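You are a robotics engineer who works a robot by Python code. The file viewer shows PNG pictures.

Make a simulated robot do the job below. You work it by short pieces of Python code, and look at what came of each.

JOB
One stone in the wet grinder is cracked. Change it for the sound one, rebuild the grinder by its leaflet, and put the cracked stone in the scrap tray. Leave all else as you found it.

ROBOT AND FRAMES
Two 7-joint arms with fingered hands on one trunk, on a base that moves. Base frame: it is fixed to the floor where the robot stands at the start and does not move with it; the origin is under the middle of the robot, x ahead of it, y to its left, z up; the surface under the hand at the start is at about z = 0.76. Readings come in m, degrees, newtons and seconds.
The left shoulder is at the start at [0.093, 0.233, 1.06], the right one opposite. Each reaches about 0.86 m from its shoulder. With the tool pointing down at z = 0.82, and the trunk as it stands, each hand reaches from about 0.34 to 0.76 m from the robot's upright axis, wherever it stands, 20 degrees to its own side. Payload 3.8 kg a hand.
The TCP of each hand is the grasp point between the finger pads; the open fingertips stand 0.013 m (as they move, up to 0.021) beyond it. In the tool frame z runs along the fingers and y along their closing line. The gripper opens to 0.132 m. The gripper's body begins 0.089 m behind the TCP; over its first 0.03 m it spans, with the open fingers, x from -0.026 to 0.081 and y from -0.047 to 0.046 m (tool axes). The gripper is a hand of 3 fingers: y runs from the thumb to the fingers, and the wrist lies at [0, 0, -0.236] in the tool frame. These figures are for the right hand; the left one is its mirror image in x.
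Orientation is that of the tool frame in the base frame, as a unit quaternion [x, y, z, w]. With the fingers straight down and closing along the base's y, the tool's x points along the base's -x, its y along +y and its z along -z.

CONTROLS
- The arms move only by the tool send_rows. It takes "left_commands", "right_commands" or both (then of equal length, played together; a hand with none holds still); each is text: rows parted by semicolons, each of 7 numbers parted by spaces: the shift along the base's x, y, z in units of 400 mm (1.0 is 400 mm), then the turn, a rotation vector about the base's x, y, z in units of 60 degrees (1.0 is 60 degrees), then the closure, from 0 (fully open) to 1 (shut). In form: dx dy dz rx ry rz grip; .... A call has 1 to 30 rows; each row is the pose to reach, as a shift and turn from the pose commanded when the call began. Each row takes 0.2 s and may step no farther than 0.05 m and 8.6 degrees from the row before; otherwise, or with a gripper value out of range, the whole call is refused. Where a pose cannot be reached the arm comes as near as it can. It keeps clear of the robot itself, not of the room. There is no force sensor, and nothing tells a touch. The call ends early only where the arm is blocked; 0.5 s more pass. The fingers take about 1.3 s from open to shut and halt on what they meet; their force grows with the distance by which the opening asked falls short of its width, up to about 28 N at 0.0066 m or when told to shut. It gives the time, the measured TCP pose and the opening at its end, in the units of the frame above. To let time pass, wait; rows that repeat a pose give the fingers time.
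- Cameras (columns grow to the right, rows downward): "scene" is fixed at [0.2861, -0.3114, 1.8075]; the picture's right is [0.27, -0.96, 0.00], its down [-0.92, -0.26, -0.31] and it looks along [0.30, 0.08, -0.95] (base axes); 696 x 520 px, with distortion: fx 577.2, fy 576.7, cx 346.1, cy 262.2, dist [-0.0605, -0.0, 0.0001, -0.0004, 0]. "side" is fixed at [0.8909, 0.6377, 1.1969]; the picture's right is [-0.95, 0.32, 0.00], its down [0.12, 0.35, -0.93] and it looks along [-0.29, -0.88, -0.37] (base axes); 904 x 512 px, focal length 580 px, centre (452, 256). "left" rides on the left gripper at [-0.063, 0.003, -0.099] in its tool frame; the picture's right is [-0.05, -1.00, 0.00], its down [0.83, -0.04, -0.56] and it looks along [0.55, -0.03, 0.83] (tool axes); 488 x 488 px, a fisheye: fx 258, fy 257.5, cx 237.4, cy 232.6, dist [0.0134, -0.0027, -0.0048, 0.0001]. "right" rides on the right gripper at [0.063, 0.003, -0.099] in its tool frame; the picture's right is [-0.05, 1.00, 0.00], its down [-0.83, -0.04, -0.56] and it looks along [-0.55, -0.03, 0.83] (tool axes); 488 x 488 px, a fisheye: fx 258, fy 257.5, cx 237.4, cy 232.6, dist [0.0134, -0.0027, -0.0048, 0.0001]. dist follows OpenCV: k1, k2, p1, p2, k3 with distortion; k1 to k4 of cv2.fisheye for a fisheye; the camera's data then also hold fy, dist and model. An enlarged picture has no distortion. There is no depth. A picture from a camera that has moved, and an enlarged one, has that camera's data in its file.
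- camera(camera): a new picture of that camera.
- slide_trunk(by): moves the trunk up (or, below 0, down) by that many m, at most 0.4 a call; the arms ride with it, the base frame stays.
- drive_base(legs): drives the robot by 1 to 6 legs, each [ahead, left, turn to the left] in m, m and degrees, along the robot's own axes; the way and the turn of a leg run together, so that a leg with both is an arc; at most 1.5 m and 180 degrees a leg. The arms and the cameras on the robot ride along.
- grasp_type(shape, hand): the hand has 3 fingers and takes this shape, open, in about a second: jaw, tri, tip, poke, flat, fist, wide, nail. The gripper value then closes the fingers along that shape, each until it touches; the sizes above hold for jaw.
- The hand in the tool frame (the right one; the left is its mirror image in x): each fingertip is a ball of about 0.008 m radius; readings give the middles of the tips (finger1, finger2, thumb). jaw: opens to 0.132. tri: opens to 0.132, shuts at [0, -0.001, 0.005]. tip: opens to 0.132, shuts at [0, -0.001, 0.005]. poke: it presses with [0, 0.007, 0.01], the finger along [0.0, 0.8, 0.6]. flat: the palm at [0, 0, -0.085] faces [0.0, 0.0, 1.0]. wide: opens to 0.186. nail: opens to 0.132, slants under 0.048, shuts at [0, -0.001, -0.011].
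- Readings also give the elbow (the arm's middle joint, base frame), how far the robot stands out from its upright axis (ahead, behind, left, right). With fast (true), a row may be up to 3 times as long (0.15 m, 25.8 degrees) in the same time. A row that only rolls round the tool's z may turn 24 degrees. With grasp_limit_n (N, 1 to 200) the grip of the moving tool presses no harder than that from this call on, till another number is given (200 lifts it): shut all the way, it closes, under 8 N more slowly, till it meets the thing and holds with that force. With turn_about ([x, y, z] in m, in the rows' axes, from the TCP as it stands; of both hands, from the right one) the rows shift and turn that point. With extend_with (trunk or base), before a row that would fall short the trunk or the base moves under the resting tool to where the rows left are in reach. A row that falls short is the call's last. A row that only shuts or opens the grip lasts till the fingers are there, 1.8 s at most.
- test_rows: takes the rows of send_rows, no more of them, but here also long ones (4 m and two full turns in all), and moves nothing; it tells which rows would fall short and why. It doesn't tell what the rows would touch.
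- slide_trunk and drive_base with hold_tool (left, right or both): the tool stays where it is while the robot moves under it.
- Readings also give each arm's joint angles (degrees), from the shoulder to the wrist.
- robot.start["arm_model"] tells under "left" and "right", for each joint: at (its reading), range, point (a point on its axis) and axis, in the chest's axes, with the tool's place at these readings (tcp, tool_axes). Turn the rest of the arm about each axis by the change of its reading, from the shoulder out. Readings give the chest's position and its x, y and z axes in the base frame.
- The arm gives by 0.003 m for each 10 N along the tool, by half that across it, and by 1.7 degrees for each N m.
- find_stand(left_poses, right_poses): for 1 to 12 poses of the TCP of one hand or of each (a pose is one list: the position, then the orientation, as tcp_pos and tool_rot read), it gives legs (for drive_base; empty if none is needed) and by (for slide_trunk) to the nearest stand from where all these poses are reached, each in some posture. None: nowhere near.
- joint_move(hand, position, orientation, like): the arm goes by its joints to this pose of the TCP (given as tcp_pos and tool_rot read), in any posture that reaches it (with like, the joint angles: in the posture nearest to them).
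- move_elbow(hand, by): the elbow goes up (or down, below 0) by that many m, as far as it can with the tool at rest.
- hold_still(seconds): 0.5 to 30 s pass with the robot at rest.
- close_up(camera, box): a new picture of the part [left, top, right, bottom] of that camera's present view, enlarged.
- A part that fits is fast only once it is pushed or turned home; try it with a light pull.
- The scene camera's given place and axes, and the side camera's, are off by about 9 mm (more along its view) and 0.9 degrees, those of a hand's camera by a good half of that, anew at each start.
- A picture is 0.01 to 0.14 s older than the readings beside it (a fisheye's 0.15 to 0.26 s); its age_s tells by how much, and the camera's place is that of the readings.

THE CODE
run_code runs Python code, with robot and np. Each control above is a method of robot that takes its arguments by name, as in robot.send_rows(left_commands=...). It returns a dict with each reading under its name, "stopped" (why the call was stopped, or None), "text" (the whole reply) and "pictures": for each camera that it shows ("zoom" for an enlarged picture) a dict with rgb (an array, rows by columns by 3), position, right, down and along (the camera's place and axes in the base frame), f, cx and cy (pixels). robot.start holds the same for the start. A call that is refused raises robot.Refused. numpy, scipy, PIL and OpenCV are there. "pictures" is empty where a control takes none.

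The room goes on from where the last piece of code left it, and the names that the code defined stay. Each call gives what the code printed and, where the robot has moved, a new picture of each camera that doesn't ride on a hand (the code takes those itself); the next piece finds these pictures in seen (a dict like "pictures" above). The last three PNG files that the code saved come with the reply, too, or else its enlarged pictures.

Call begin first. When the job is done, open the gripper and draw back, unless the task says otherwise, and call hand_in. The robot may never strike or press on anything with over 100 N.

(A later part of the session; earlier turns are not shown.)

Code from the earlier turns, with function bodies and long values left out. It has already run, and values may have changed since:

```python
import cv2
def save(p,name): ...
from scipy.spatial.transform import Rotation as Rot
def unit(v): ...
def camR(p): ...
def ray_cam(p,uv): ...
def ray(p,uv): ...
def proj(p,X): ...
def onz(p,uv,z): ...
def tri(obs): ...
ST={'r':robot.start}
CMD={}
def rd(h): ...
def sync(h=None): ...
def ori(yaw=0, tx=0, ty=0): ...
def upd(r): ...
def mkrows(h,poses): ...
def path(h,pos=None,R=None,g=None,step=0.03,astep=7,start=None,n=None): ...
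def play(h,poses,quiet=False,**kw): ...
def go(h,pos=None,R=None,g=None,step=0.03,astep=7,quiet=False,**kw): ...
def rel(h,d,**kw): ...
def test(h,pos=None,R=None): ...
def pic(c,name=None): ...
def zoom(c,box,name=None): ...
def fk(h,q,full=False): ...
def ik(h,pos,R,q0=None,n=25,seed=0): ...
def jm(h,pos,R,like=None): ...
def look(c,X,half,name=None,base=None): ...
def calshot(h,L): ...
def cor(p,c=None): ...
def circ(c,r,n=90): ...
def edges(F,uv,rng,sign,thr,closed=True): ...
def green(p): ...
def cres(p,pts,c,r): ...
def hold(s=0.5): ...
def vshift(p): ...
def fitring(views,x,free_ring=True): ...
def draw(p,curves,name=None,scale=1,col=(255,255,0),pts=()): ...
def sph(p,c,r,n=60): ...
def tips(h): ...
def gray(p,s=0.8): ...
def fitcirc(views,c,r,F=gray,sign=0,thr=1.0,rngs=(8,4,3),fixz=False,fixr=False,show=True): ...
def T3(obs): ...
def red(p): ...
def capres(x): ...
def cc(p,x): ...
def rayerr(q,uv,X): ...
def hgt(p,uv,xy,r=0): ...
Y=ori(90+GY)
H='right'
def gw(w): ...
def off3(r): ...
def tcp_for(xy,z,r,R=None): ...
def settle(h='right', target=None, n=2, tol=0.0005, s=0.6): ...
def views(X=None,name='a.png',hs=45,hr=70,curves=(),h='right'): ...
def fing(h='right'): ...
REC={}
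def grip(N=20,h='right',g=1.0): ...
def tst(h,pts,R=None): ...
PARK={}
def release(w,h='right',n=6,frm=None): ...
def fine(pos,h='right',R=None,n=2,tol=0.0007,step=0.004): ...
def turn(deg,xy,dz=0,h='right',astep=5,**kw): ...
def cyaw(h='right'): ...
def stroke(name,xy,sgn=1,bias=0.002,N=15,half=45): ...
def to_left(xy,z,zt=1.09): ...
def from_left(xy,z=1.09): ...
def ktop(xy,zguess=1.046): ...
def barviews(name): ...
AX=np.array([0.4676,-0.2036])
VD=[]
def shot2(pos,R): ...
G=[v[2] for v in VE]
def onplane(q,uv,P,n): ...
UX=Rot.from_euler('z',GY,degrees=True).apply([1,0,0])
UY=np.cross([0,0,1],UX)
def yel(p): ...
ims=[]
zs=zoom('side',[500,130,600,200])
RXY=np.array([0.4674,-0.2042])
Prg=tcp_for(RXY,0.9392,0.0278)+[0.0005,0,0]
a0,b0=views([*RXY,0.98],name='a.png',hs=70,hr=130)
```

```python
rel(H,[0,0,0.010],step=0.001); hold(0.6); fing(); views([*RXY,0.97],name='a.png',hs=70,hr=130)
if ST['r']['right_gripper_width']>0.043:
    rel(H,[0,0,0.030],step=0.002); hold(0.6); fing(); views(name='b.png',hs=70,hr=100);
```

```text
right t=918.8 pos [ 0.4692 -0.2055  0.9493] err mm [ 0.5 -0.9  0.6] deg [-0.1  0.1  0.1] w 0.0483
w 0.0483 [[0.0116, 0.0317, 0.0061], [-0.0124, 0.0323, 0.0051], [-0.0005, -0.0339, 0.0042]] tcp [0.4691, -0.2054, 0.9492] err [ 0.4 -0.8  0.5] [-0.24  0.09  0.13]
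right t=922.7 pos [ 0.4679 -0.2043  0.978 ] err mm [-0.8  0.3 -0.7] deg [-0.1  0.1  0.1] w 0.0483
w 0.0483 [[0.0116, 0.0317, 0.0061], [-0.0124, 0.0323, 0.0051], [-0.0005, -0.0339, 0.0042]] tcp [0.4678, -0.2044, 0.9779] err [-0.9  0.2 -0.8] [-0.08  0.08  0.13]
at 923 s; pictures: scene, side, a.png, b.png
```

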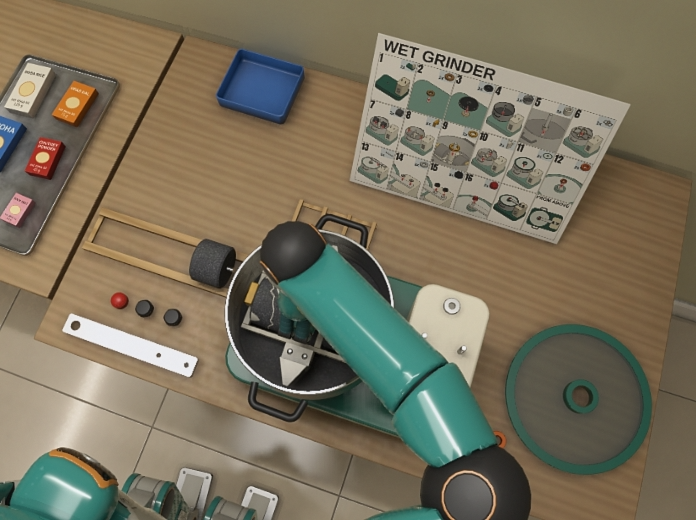

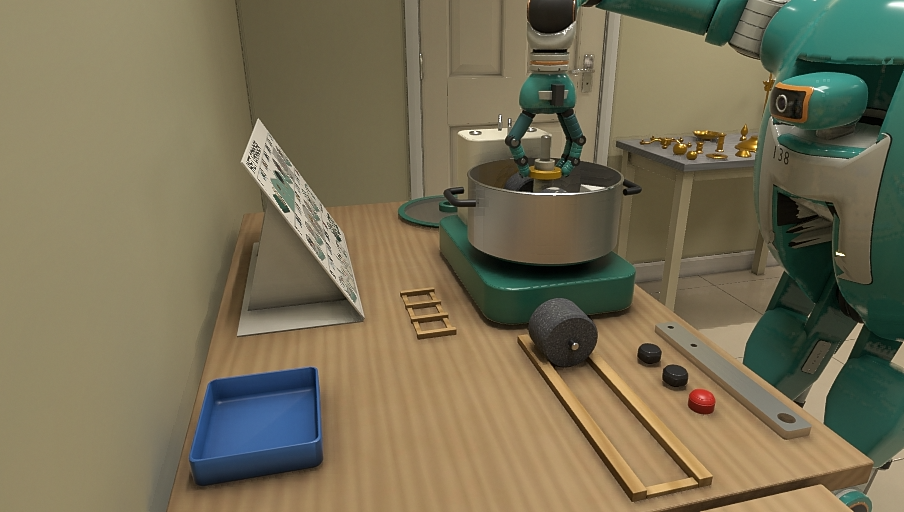

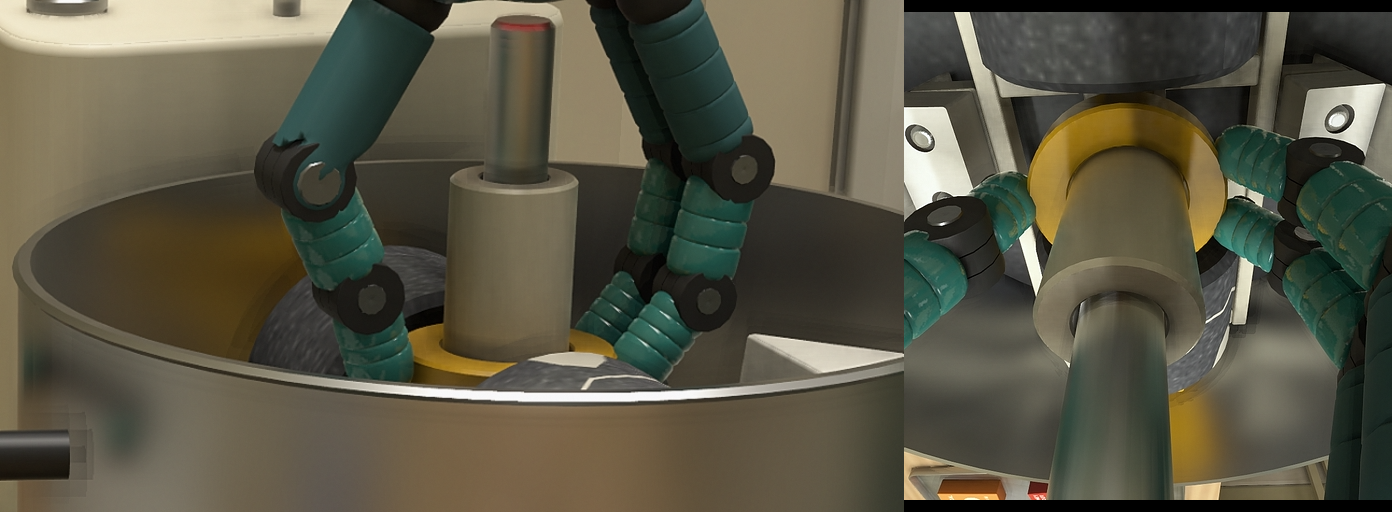

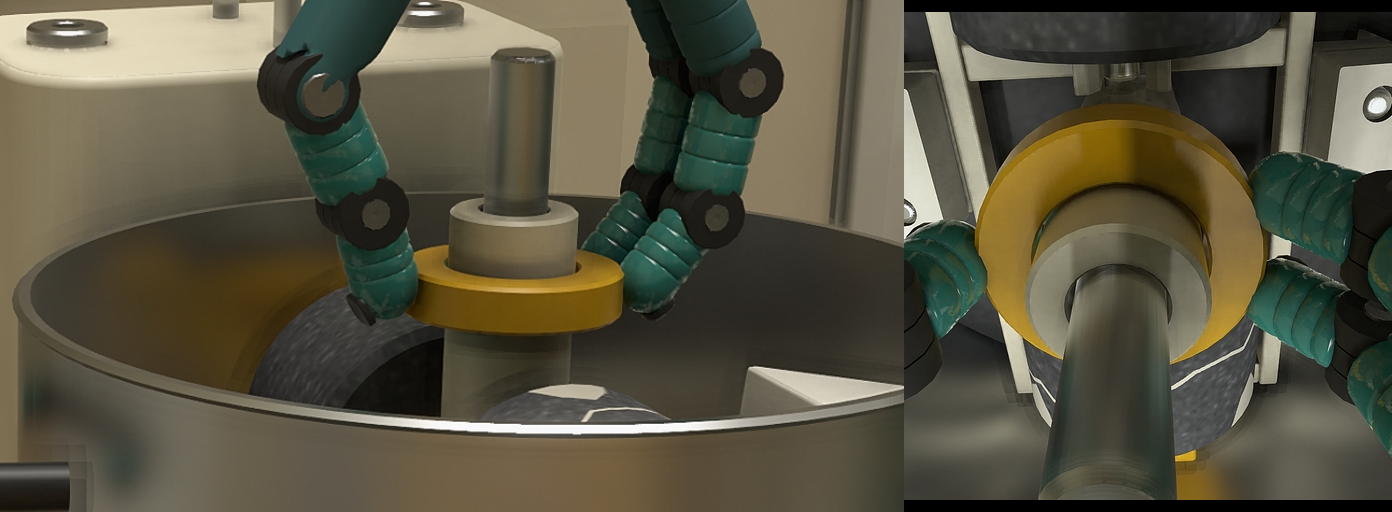

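```python
rel(H,[0,0,0.03],step=0.002,quiet=True); rel(H,[0,0,0.045],step=0.004); hold(0.6); fing()
REC['ringup']=dict(tcp=rd(H),hand=look(H,rd(H)[0],100),side=look('side',rd(H)[0],60))
q=cor(VD[2][0]); print(onz(q,np.array([(302.,38),(340,41),(435,63)]),0.7705))
go(H,[0.44,0.03,1.06],step=0.02,quiet=True); go(H,[0.353,0.03,0.95],step=0.02,quiet=True); go(H,[0.353,0.03,0.81],step=0.02); hold(0.6); fing()
a,b=views(name='a.png',hs=70,hr=130)
```

```text
right t=929.4 pos [ 0.4686 -0.2057  1.0529] err mm [-0.1 -1.1 -0.8] deg [-0.1  0.1  0.1] w 0.0492
w 0.0492 [[0.0114, 0.0321, 0.005], [-0.0124, 0.0323, 0.0051], [-0.0005, -0.0339, 0.0042]] tcp [0.4686, -0.2057, 1.0531] err [-0.1 -1.1 -0.6] [-0.08  0.08  0.13]
[[0.3507 0.0073 0.7705]
 [0.3522 0.0625 0.7705]
 [0.3614 0.2385 0.7705]]
right t=936.8 pos [0.3526 0.0301 0.8115] err mm [-0.4  0.1  1.5] deg [-0.1  0.1  0.1] w 0.0494
w 0.0494 [[0.0114, 0.0321, 0.005], [-0.0124, 0.0323, 0.0051], [-0.0005, -0.0339, 0.0042]] tcp [0.3523, 0.0298, 0.8113] err [-0.7 -0.2  1.3] [-0.08  0.08  0.13]
at 937 s; pictures: scene, side, a.png
```

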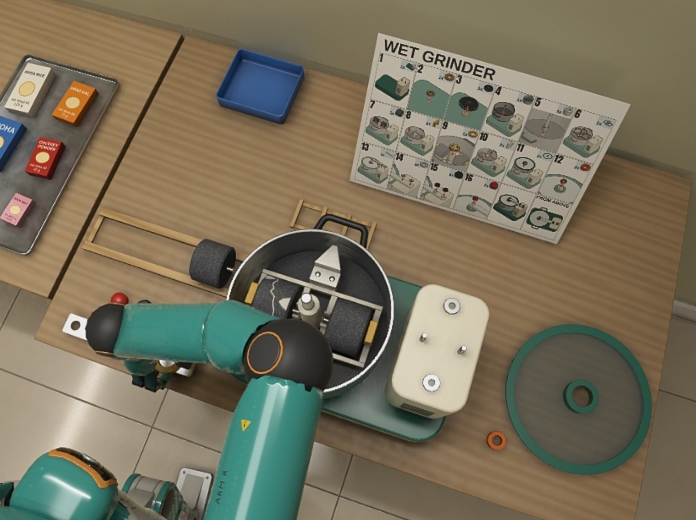

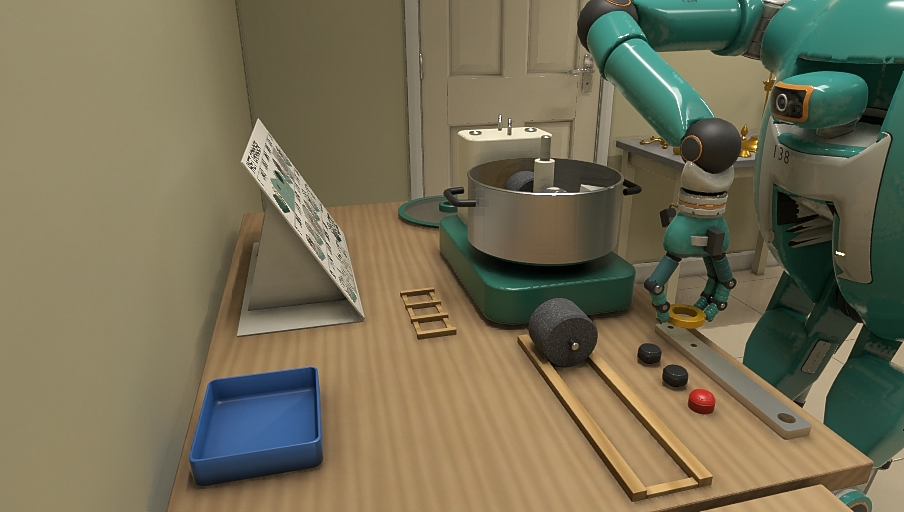

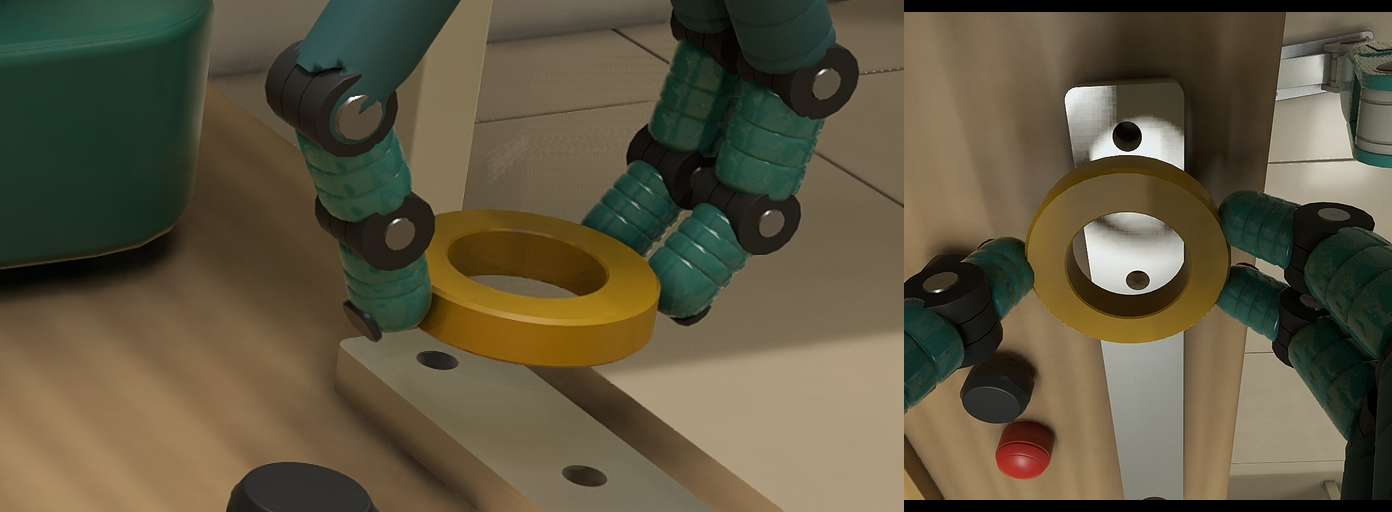

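```python
print(fine([0.352,0.03,0.7865],step=0.004,n=1)*1000)
for i in range(3):
    rel(H,[0,0,-0.0015],step=0.00075,quiet=True); hold(0.6); e=rd(H)[0]-CMD[H][0]; print(rd(H)[0],(e*1000).round(1))
    if rd(H)[0][2]<0.783: break
views([0.352,0.03,0.78],name='a.png',hs=70,hr=100); PARK['ring']=dict(tcp=rd(H)[0])
release(0.068,frm=gw(0.046)); fing(); a,b=views([0.352,0.03,0.78],name='b.png',hs=70,hr=100); PARK['ring']['hand']=b
from_left([0.473,-0.09],1.06)
```

```text
[ 0.1 -1.3  2.1]
[0.3522 0.0298 0.7861] [ 0.2 -0.5 -0.1]
[0.3514 0.031  0.7846] [-0.6  0.7 -0.1]
[0.3515 0.0308 0.7841] [-0.5  0.5  0.9]
w 0.0677 [[0.0122, 0.0419, 0.005], [-0.0116, 0.0412, 0.0044], [0.0006, -0.0432, 0.0044]] tcp [0.3518, 0.0303, 0.782] err [-0.2 -0.  -1.2] [-0.08  0.08  0.13]
at 952 s; pictures: scene, side, a.png, b.png
```

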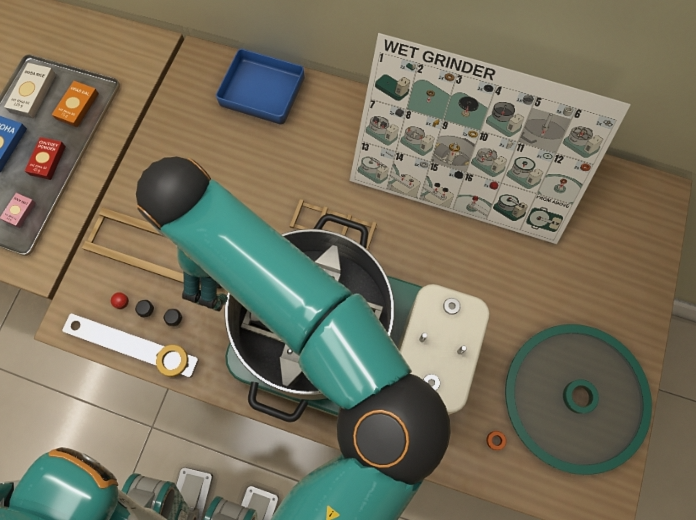

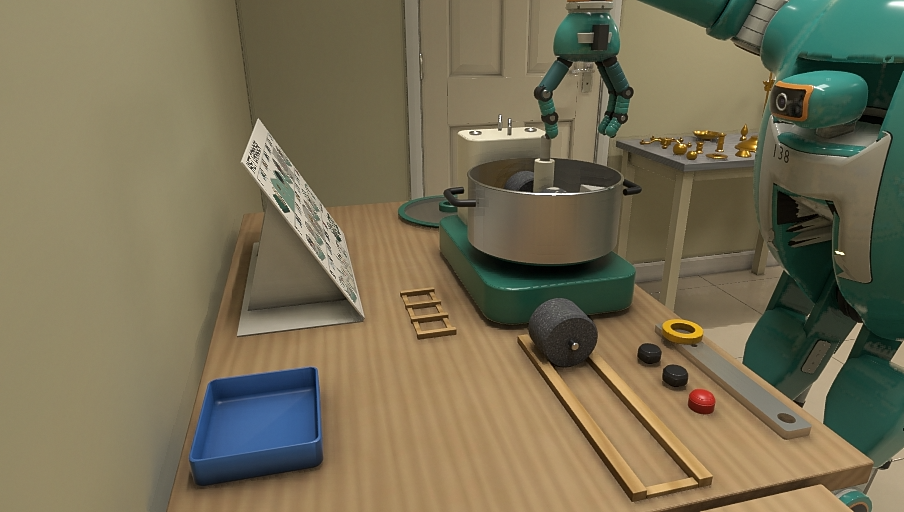

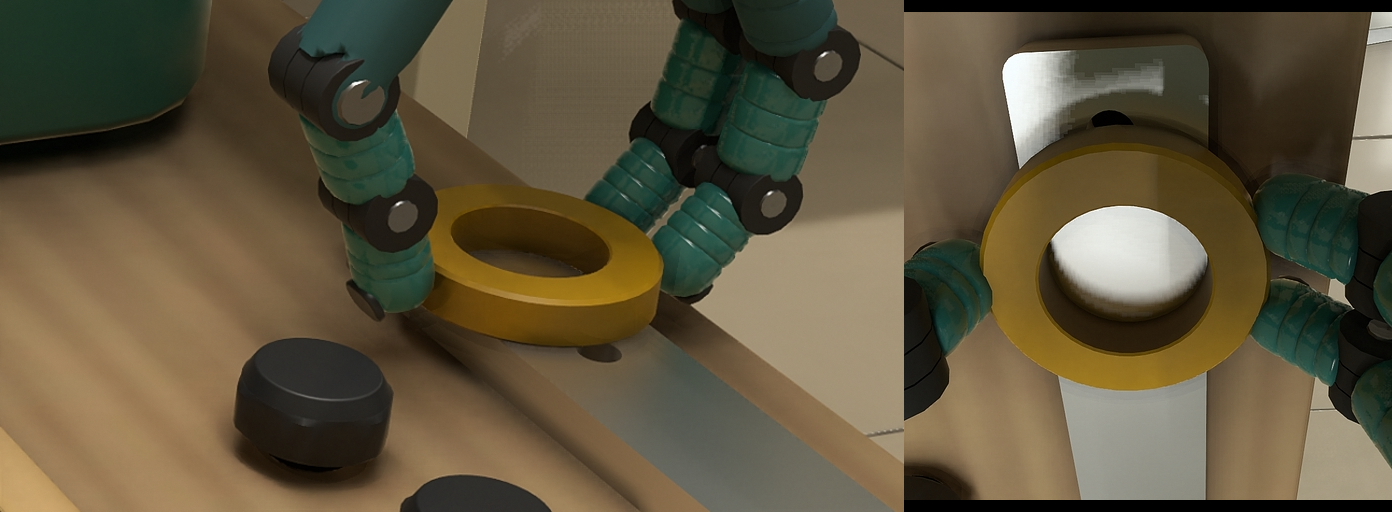

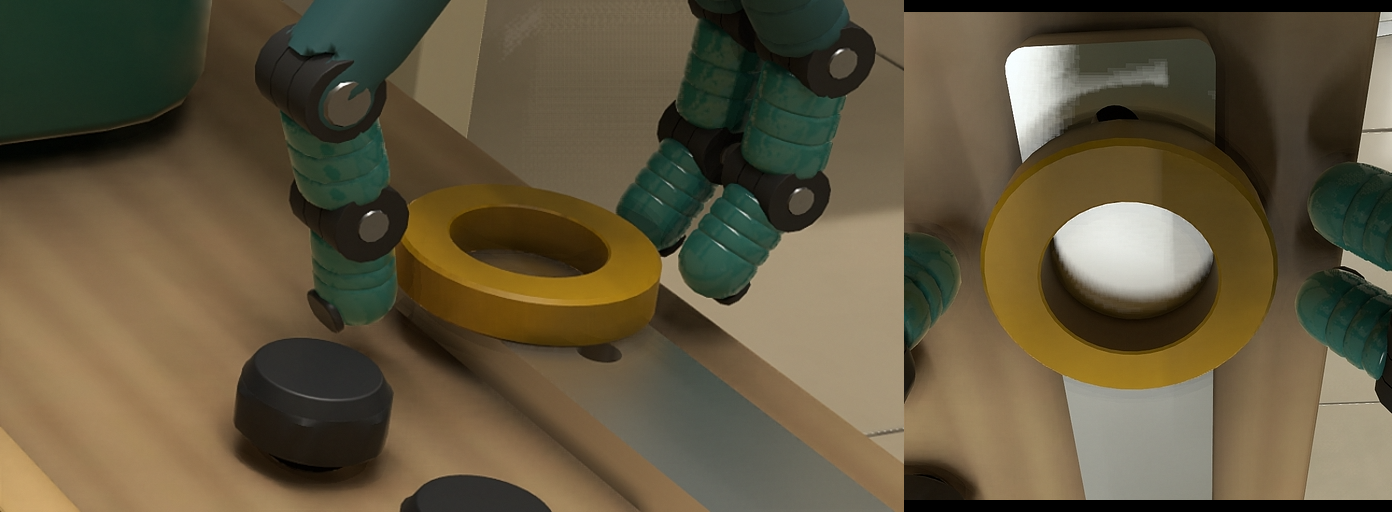

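```python
go(H,[0.56,0.05,1.09],ori(90-29.4),quiet=True)
ims=[]; FP=[]
for w in (0.02,0.035,0.05,0.065,0.08,0.095):
    go(H,g=gw(w),quiet=True); hold(0.8); P,R=rd(H)
    p=look('side',P+[0,0,0.04],135); q=cor(p)
    # rectify on the plane x_tool = -0.021 (outer face of finger2) at 4 px per mm
    yy,zz_=np.meshgrid(np.arange(-0.09,0.09,0.0003),np.arange(-0.11,0.02,0.0003))
    out=[]
    xs=np.where(yy>0,-0.021,-0.009)
    X=P+R.apply(np.c_[xs.ravel(),yy.ravel(),zz_.ravel()]); uv=proj(q,X).astype(np.float32)
    im=cv2.remap(p['rgb'],uv[:,0].reshape(yy.shape),uv[:,1].reshape(yy.shape),cv2.INTER_LINEAR)
    ims.append(im); FP.append((w,ST['r']['right_fingertips']))
print(FP); print(ims[0].shape)
save(np.vstack([np.hstack(ims[:3]),np.hstack(ims[3:])]),'a.png')
```

```text
[(0.02, [[0.0117, 0.0192, 0.0064], [-0.0122, 0.0179, 0.0051], [-0.0005, -0.0189, 0.0042]]), (0.035, [[0.0125, 0.0261, 0.0047], [-0.0118, 0.026, 0.0047], [0.0, -0.0269, 0.0039]]), (0.05, [[0.0128, 0.0334, 0.0041], [-0.0113, 0.0327, 0.0045], [-0.0001, -0.035, 0.0042]]), (0.065, [[0.0118, 0.0397, 0.0054], [-0.0117, 0.0392, 0.005], [0.0004, -0.0416, 0.0041]]), (0.08, [[0.0126, 0.0477, 0.0047], [-0.012, 0.048, 0.0051], [0.0001, -0.049, 0.0044]]), (0.095, [[0.0121, 0.0548, 0.0045], [-0.0119, 0.055, 0.0053], [0.0005, -0.0556, 0.0042]])]
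(434, 600, 3)
at 964 s; pictures: scene, side, a.png
```

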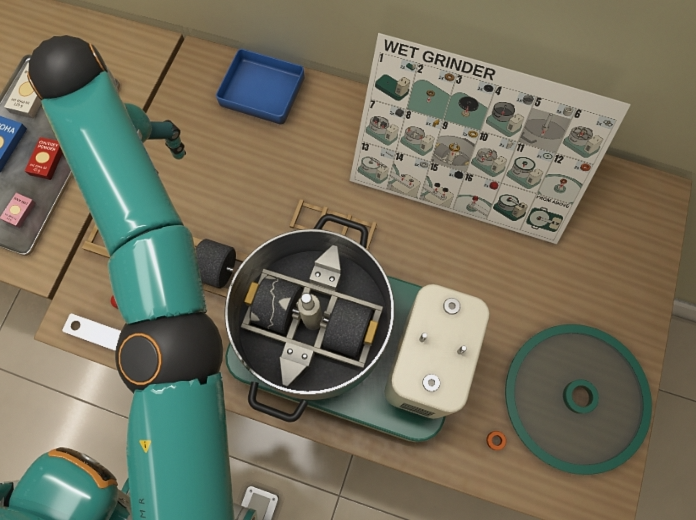

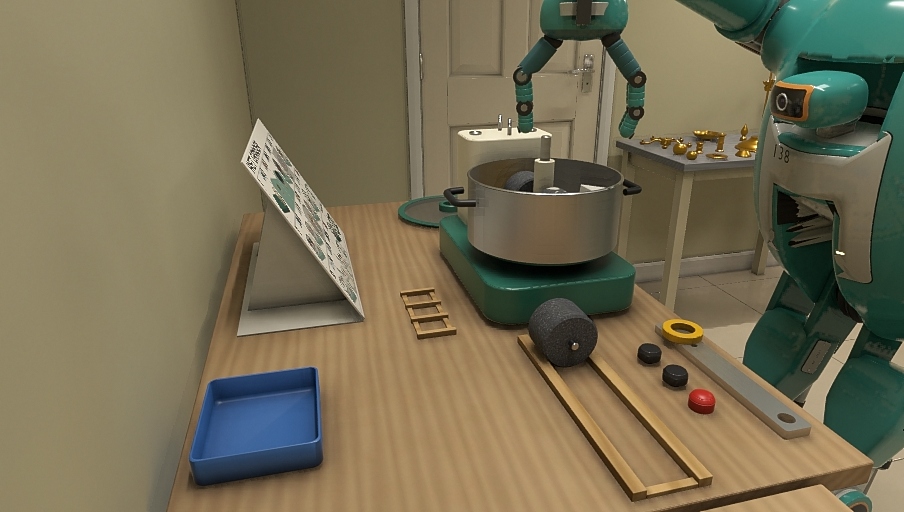

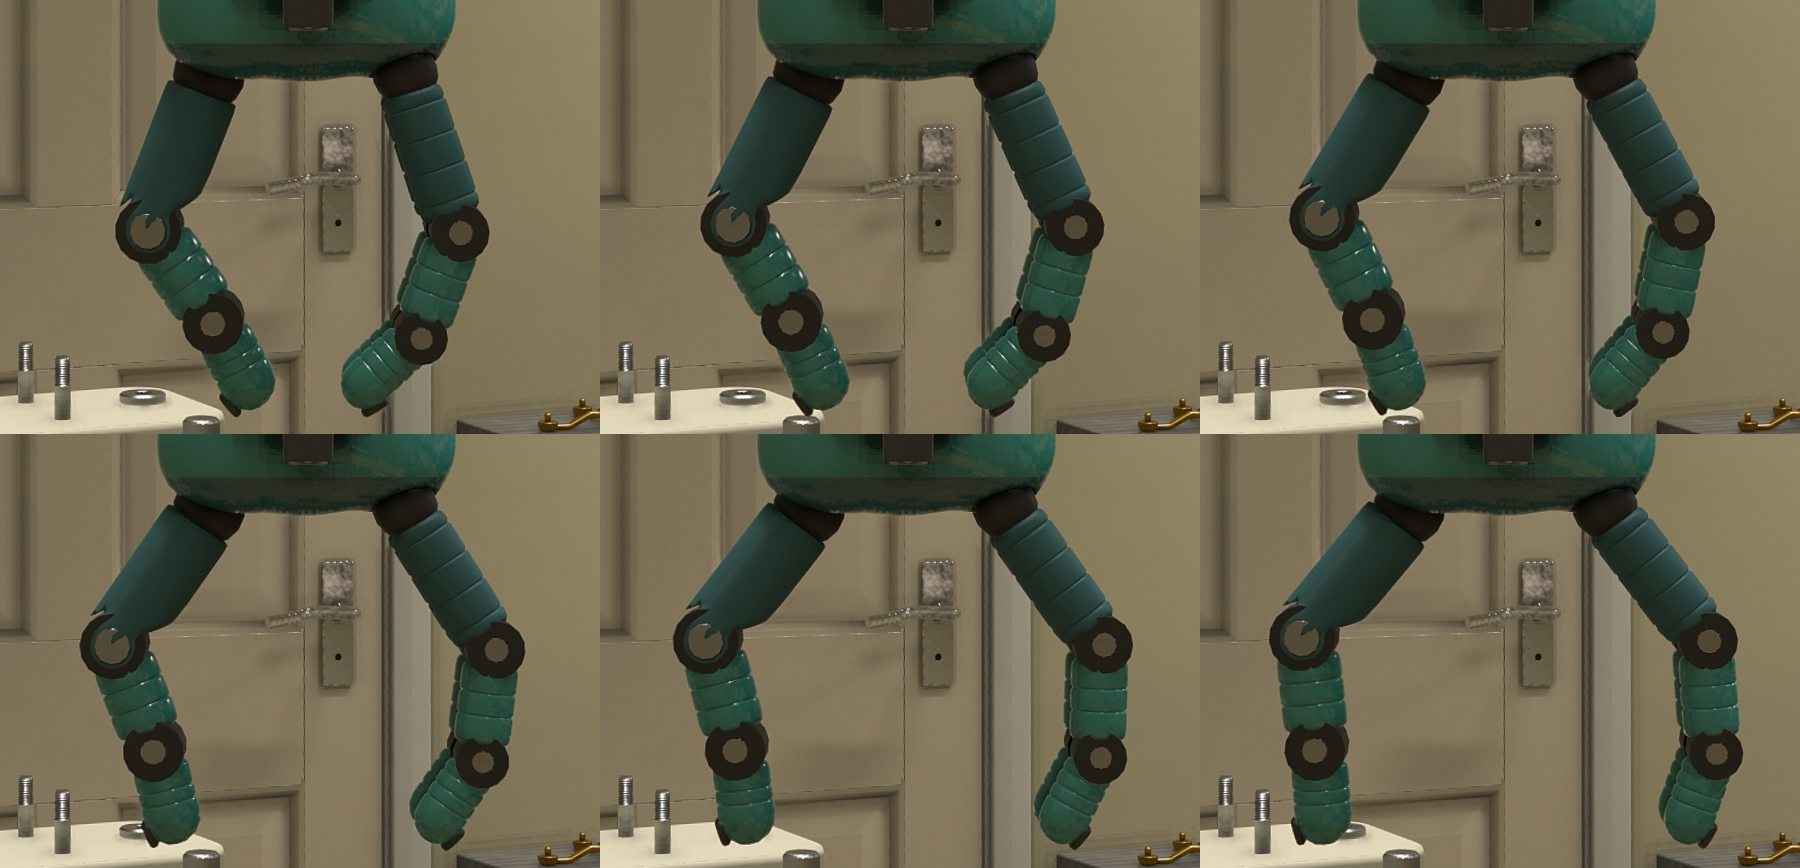

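```python
def F2B(u,v,z): return np.r_[AX,0]+UX*u+UY*v+np.array([0,0,z])
def B2F(X): d=np.array(X)-np.r_[AX,0]; return np.stack([d@UX,d@UY,d[...,2]],-1)
go(H,[0.48,-0.05,1.06],Y,g=0,quiet=True)
VF=[]
for v in (0.089,0.028):
    cam=F2B(0,v,0); pos=cam+UY*0.069+UX*0.0; pos[2]=1.0 if v>0.05 else 1.0
    pos=pos-Y.apply([0,0.007,0])
    go(H,pos,Y,quiet=True); hold(0.8); b=pic(H); VF.append((b,look(H,F2B(0,v,0.93),95,base=b),look(H,F2B(0,v,0.93),45,base=b))); print(B2F(cor(b)['position']))
go(H,CMD[H][0]+[0,0.03,0.06],quiet=True)
def ortho(p,z,ur,vr,s=0.0002,grid=0.01):
    uu,vv=np.meshgrid(np.arange(ur[1],ur[0],-s),np.arange(vr[0],vr[1],s)); X=np.r_[AX,z]+uu[...,None]*UX+vv[...,None]*UY
    uv=proj(cor(p),X.reshape(-1,3)).astype(np.float32); im=cv2.remap(p['rgb'],uv[:,0].reshape(uu.shape),uv[:,1].reshape(uu.shape),cv2.INTER_CUBIC)
    im=(255*(im/255.)**0.7).astype(np.uint8)
    for g in np.arange(np.ceil(vr[0]/grid)*grid,vr[1],grid):
        y=int(round((g-vr[0])/s)); im[y:y+1,::6]=(0,255,255); cv2.putText(im,'%d'%round(g*1000),(2,y-2),0,0.4,(0,255,255))
    for g in np.arange(np.ceil(ur[0]/grid)*grid,ur[1],grid):
        x=int(round((ur[1]-g)/s)); im[::6,x:x+1]=(0,255,255); cv2.putText(im,'%d'%round(g*1000),(x+2,12),0,0.4,(0,255,255))
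    return im
save(np.hstack([ortho(VF[0][1],0.93,(-0.06,0.06),(0.04,0.14),0.00015),ortho(VF[1][1],0.93,(-0.06,0.06),(-0.02,0.08),0.00015)[:667]]),'a.png')
def bright(p): return gray(p,0.6)
VV=[VD[0][0],VD[2][0],VD[3][0],VD[4][0]]
print(B2F(T3([(VD[1][1],(235,448)),(VD[1][1],(235,448))])[0]) if 0 else '')
zs=zoom('side',[455,140,635,242]); draw(zs,[circ([*AX,0.9655],0.1225,500),circ([*AX,0.9655],0.1255,500)],'b.png')
```

```text
[0.0003 0.1019 1.09  ]
[0.0002 0.0395 1.0903]
at 971 s; pictures: scene, side, a.png, b.png
```

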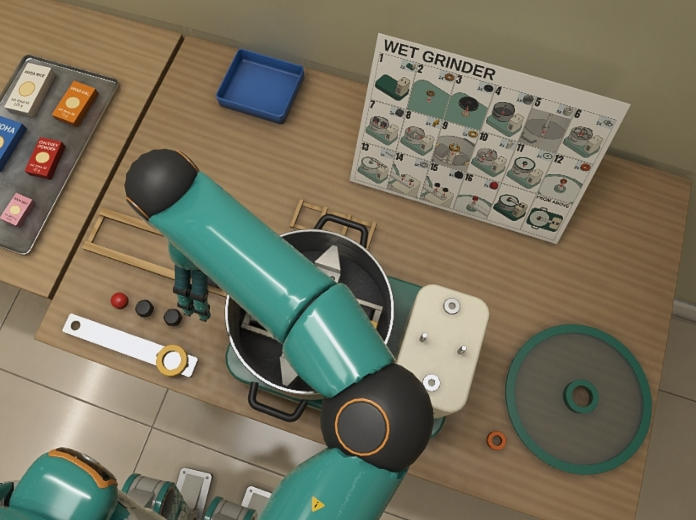

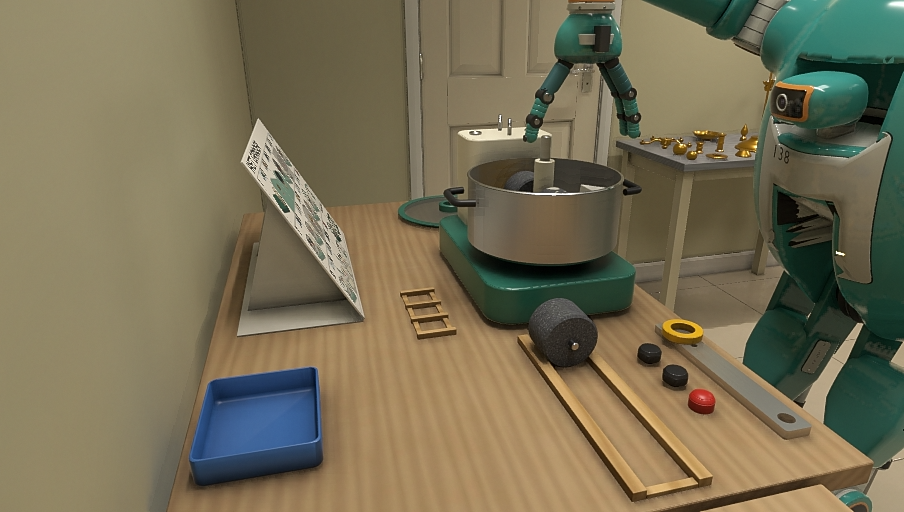

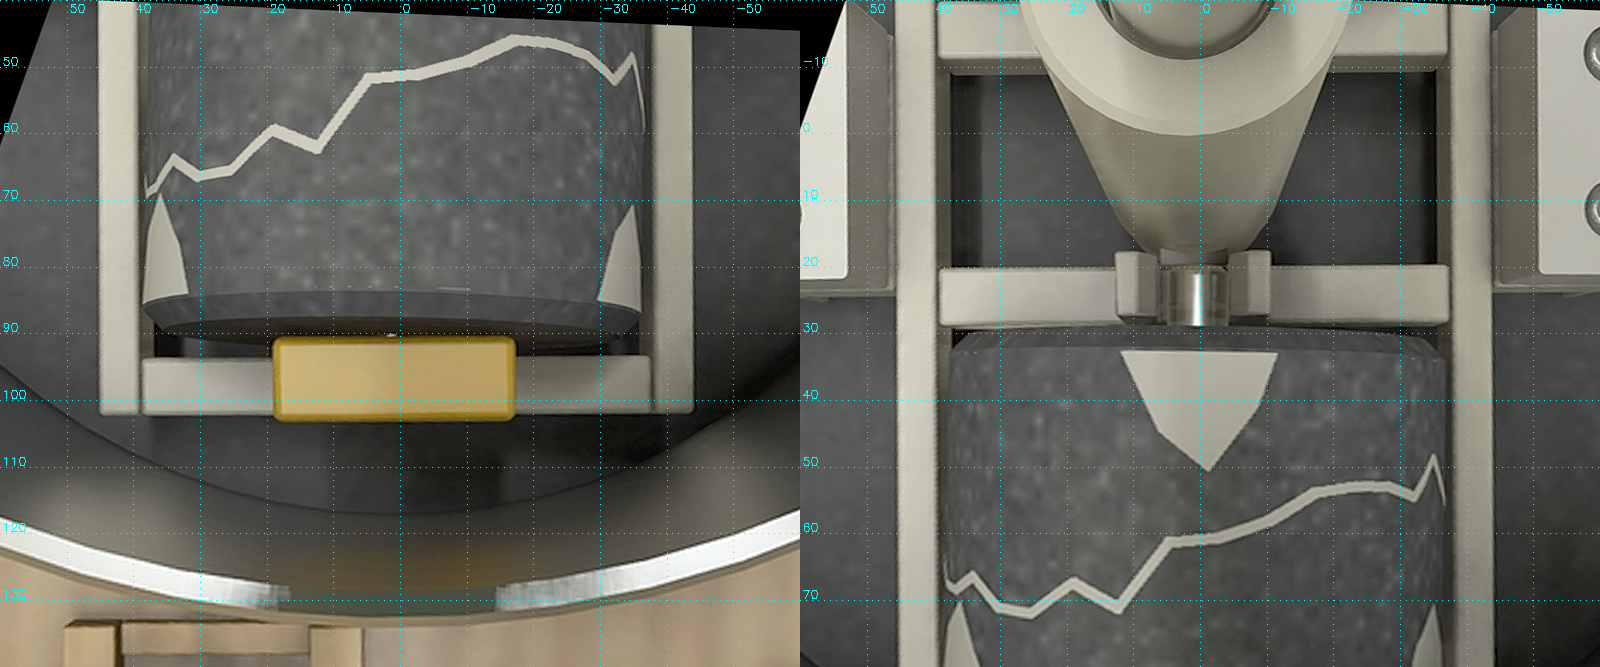

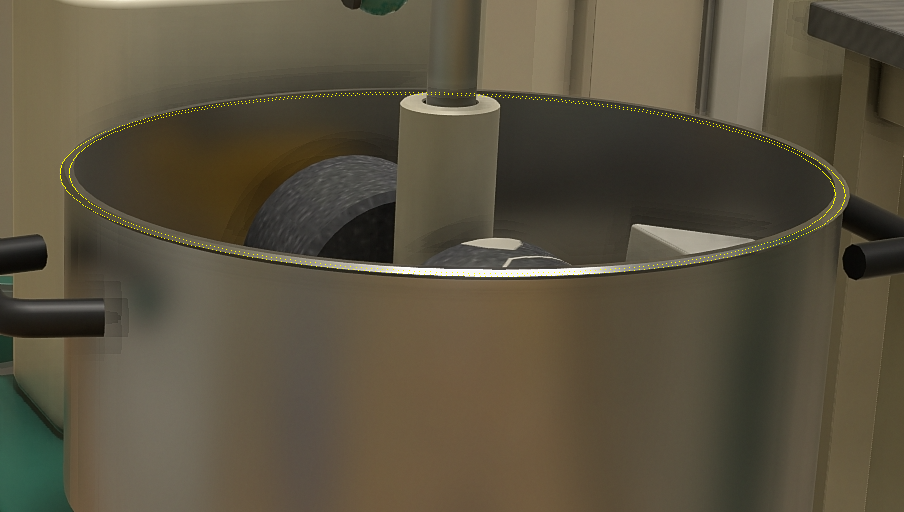

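```python
WS=[0.02,0.035,0.05,0.065,0.08,0.095]
TH=np.array([[-18.7,4.2,-28.5,-13,-47.7,-40.7],[-26.3,4.2,-35,-13.7,-52,-43],[-33.9,4.2,-40.5,-14.3,-56,-45],[-41.4,4.2,-46.5,-14.6,-58.5,-46.4],[-48.8,4.2,-52,-15,-60.3,-48],[-56,4.2,-58,-15.2,-61.5,-49]])/1000
FG=np.array([[17.9,5.1,34,-8.3,46,-40],[25.4,5.1,41,-9.2,50.4,-42],[32.8,5.1,46.5,-10.4,53.7,-43.4],[40.2,5.1,52.5,-11.6,56.7,-45],[47.7,5.1,58,-12.8,59,-47],[55,5.1,62.7,-14,60.6,-48]])/1000
def chain(tab,w,x):
    a=[np.interp(w,WS,tab[:,i]) for i in range(6)]; s=np.sign(a[0])
    J=np.array([[x,a[0],a[1]],[x,a[2],a[3]],[x,a[4],a[5]],[x,s*0.028,-0.092]])
    return np.vstack([np.linspace(J[i],J[i+1],12) for i in range(3)])
def d_stone(F):
    rho=np.hypot(F[:,0]-0.0009,F[:,2]-0.915); ax=np.abs(F[:,1]-0.0598)
    a=rho-0.040; b=ax-0.0295; ch=(a+b+0.003)/np.sqrt(2)
    d=np.where((a>0)&(b>0),np.hypot(a,b),np.maximum(a,b)); return np.maximum(d,ch)
def d_wall(F):
    r=np.hypot(F[:,0]-0.0005,F[:,1]-0.0003); a=np.abs(r-0.1237)-0.0015; b=F[:,2]-0.966
    return np.where((a>0)&(b>0),np.hypot(a,b),np.maximum(a,b))
def d_clip(F,h=0):
    q=np.abs(F-[0.0009,0.0972,0.9287+h])-[0.017,0.006,0.0127]; return np.linalg.norm(np.maximum(q,0),axis=1)+np.minimum(q.max(1),0)
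def pinchR(th,roll=0,w=0.0325):
    e1=unit(chain(FG,w,-0.012)[0]-chain(TH,w,0)[0]); e3=unit(np.array([0,0,1.])-e1*e1[2]); Mt=np.c_[e1,np.cross(e3,e1),e3]
    t=np.radians(th); f1=-UX; f3=-np.sin(t)*UY-np.cos(t)*np.array([0,0,1.]); Mw=np.c_[f1,np.cross(f3,f1),f3]
    return Rot.from_rotvec(UY*np.radians(roll))*Rot.from_matrix(Mw@Mt.T)
def tcpT(T,R,w): return F2B(*T)-R.apply(chain(TH,w,0)[0])
def clear(P,R,w,h=0,wB=None):
    o=''
    for n,tab,x,r,ww in (('T',TH,0,0.0085,w),('A',FG,-0.012,0.008,w),('B',FG,0.012,0.008,wB or w)):
        F=B2F(P+R.apply(chain(tab,ww,x))); o+=' | %s %s stone %.1f wall %.1f clip %.1f'%(n,(F[0]*1000).round(1),(d_stone(F).min()-r)*1000,(d_wall(F).min()-r)*1000,(d_clip(F,h).min()-r)*1000)
    print('w=%.3f'%w+o)
for th in (0,6,10):
    R=pinchR(th); print('theta',th)
    for w,T in ((0.058,(0.029,0.0990,0.937)),(0.0325,(0.0264,0.0985,0.937))): clear(tcpT(T,R,w),R,w)
for th,z in ((20,0.951),(25,0.9495),(30,0.948)):
    R=pinchR(th); print('insert',th); clear(tcpT((0.0264,0.0965,z),R,0.0325),R,0.0325,h=z-0.941)
```

```text
theta 0
w=0.058 | T [ 29.  99. 937.] stone 1.2 wall 4.8 clip 2.6 | A [-46.4  93.  937.4] stone 5.4 wall 6.3 clip 22.3 | B [-40.7  69.6 937.3] stone -0.8 wall 28.2 clip 24.7
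w=0.033 | T [ 26.4  98.5 937. ] stone 0.7 wall 2.8 clip -0.0 | A [-24.2  98.5 937. ] stone 0.2 wall 11.0 clip 0.1 | B [-18.5  75.2 936.9] stone -18.7 wall 34.3 clip 8.2
theta 6
w=0.058 | T [ 29.  99. 937.] stone 1.2 wall 1.6 clip 2.6 | A [-46.4  93.  938.1] stone 5.7 wall 3.7 clip 22.3 | B [-40.7  69.8 940.4] stone 0.7 wall 25.9 clip 24.6
w=0.033 | T [ 26.4  98.5 937. ] stone 0.7 wall -0.3 clip -0.0 | A [-24.2  98.5 937. ] stone 0.6 wall 8.2 clip 0.1 | B [-18.5  75.3 939.3] stone -16.8 wall 31.6 clip 8.1
theta 10
w=0.058 | T [ 29.  99. 937.] stone 1.2 wall -0.5 clip 2.6 | A [-46.4  93.1 938.5] stone 5.9 wall 2.0 clip 22.3 | B [-40.7  70.2 942.4] stone 1.8 wall 24.4 clip 24.4
w=0.033 | T [ 26.4  98.5 937. ] stone 0.7 wall -2.5 clip -0.0 | A [-24.2  98.5 937. ] stone 0.9 wall 6.2 clip 0.1 | B [-18.5  75.5 940.9] stone -15.6 wall 29.7 clip 7.9
insert 20
w=0.033 | T [ 26.4  96.5 951. ] stone 1.6 wall 2.0 clip -0.0 | A [-24.2  96.5 951. ] stone 2.0 wall 7.7 clip 0.1 | B [-18.5  74.6 958.9] stone -0.0 wall 31.4 clip 10.4
insert 25
w=0.033 | T [ 26.4  96.5 949.5] stone 0.8 wall -1.0 clip -0.0 | A [-24.2  96.5 949.5] stone 1.1 wall 5.4 clip 0.1 | B [-18.5  75.3 959.3] stone 0.3 wall 29.2 clip 10.6
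insert 30
w=0.033 | T [ 26.4  96.5 948. ] stone -0.1 wall -4.1 clip -0.0 | A [-24.2  96.5 948. ] stone 0.3 wall 2.8 clip 0.1 | B [-18.5  76.3 959.6] stone 0.6 wall 26.6 clip 10.8
at 971 s; pictures: none, as the robot has not moved
```

```python
from scipy.optimize import minimize
shaft=np.array([[0,0,z] for z in np.linspace(0.99,1.024,8)]); tube=np.array([[0,0,z] for z in np.linspace(0.93,0.985,8)])
def d_body(Xt):
    q=np.abs(Xt-[0.002,0,-0.114])-np.array([0.028,0.047,0.025])+0.012; d1=np.linalg.norm(np.maximum(q,0),axis=1)+np.minimum(q.max(1),0)-0.012
    zc=np.clip(Xt[:,2],-0.24,-0.15); d2=np.linalg.norm(Xt-np.c_[0*zc,0*zc,zc],axis=1)-0.04
    q=np.abs(Xt-[-0.04,0,-0.112])-np.array([0.015,0.012,0.018]); d3=np.linalg.norm(np.maximum(q,0),axis=1)+np.minimum(q.max(1),0)
    return np.minimum(np.minimum(d1,d2),d3)
def config(x,xa,side):
    # x: vT,zT,vA,zA,theta ; side=+1 thumb on +u ; xa tool x of the gripping finger
    T=np.array([0.0009+side*0.0255,x[0],x[1]]); A=np.array([0.0009-side*0.025,x[2],x[3]]); L=np.linalg.norm(A-T)
    w=np.sqrt(L*L-0.012**2)-0.0166
    tT=chain(TH,w,0); tA=chain(FG,w,xa); tB=chain(FG,w,-xa)
    e1=unit(tA[0]-tT[0]); e3=unit(np.array([0,0,1.])-e1*e1[2]); Mt=np.c_[e1,np.cross(e3,e1),e3]
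    f1=unit(A-T); f3=np.array([0,-np.sin(x[4]),-np.cos(x[4])]); f3=unit(f3-f1*(f3@f1)); Mw=np.c_[f1,np.cross(f3,f1),f3]
    R=Mw@Mt.T; P=T-R@tT[0]; return P,R,w,(tT,tA,tB)
def dists(x,xa,side):
    P,R,w,ch=config(x,xa,side); o=[]
    for c,r in zip(ch,(0.0083,0.008,0.008)):
        F=P+c@R.T; o+=[d_stone(F).min()-r,d_wall(F).min()-r,np.hypot(F[:,0],F[:,1]).min()-r-0.016]
    o+=[d_body((shaft-P)@R).min()-0.008,d_body((tube-P)@R).min()-0.016]
    return np.array(o)*1000
rs=np.random.RandomState(0)
for name,xa,side in (('free finger inside',-0.012,1),('free finger outside, cam out',-0.012,-1)):
  for h in (0,0.003,0.006):
    best=None
    lo=np.array([0.092,0.921+h,0.092,0.921+h,-1.2]); hi=np.array([0.1032,0.9414+h,0.1032,0.9414+h,1.2])
    for k in range(25):
        s=lo+(hi-lo)*rs.rand(5)
        o=minimize(lambda y:np.log(np.exp(-dists(lo+(hi-lo)*y,xa,side)*2).sum())/2,(s-lo)/(hi-lo),bounds=[(0,1)]*5,method='L-BFGS-B',options=dict(maxiter=40,eps=1e-4))
        if best is None or o.fun<best.fun: best=o
    x=lo+(hi-lo)*best.x; print(name,h,(x[:4]*1000).round(1),np.degrees(x[4]).round(),dists(x,xa,side).round(1))
```

```text
free finger inside 0 [ 93.3 941.4 100.3 941.4] 28.0 [ -4.3  -4.1  72.7   3.   -4.   79.2  -4.7  19.3  57.9 105.2 110. ]
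free finger inside 0.003 [ 95.1 944.4 101.  944.4] 26.0 [ -2.5  -2.4  74.4   3.7  -2.2  79.9  -2.9  21.1  58.2 103.5 109.6]
free finger inside 0.006 [ 95.8 947.4 101.1 947.4] 24.0 [ -0.7  -0.5  75.1   3.8  -0.2  79.9  -0.9  23.1  58.  101.9 109.2]
free finger outside, cam out 0 [103.2 922.3  95.3 941.4] -34.0 [-2.   8.  56.8 -2.7 15.9 20.4 17.2 -2.5 41.7  5.9 -1.5]
free finger outside, cam out 0.003 [103.2 924.   95.2 944.4] -35.0 [-1.8  8.  56.7 -2.2 16.  19.1 17.8 -2.1 40.2  6.2 -1.1]
free finger outside, cam out 0.006 [103.2 928.   94.4 947.4] -35.0 [-0.9  8.  55.9 -1.6 16.7 17.6 18.1 -1.3 38.5  6.2 -0.4]
at 971 s; pictures: none, as the robot has not moved
```

```python
Rc=pinchR(4); w0=0.060
P0=tcpT((0.0298,0.0992,0.937),Rc,w0); clear(P0,Rc,w0)
go(H,P0+[0,0,0.10],Rc,g=gw(w0),quiet=True); print(fine(P0+[0,0,0.035],step=0.01)*1000)
def tipsF(): print('tips B,A,T',(B2F(tips(H))*1000).round(1).tolist(),'w',ST['r']['right_gripper_width'])
def clipviews(name,half=110):
    a=look('side',F2B(0,0.097,0.96),70); b=pic(H); c=look(H,F2B(0,0.09,0.938),half,base=b); s=look('scene',F2B(0,0.09,0.938),50)
    save(np.hstack([a['rgb'],np.pad(c['rgb'],((12,12),(0,0),(0,0))),s['rgb'][:512,90:600]]),name); return a,c
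tipsF(); clipviews('a.png')
print(fine(P0+[0,0,0.012],step=0.004)*1000); tipsF(); clipviews('b.png');
```

```text
w=0.060 | T [ 29.8  99.2 937. ] stone 1.4 wall 2.5 clip 3.4 | A [-47.5  92.7 937.9] stone 6.1 wall 4.3 clip 23.4 | B [-41.8  69.5 939.5] stone 1.2 wall 26.4 clip 25.7
[-0.0401 -0.554   1.1976]
tips B,A,T [[-41.9, 69.6, 976.4], [-47.3, 92.1, 974.0], [30.3, 98.6, 973.6]] w 0.0599
[-1.9401 -1.554  -0.9024]
tips B,A,T [[-43.7, 68.5, 951.3], [-49.2, 91.0, 948.9], [28.4, 97.4, 948.5]] w 0.0599
at 981 s; pictures: scene, side, a.png, b.png
```

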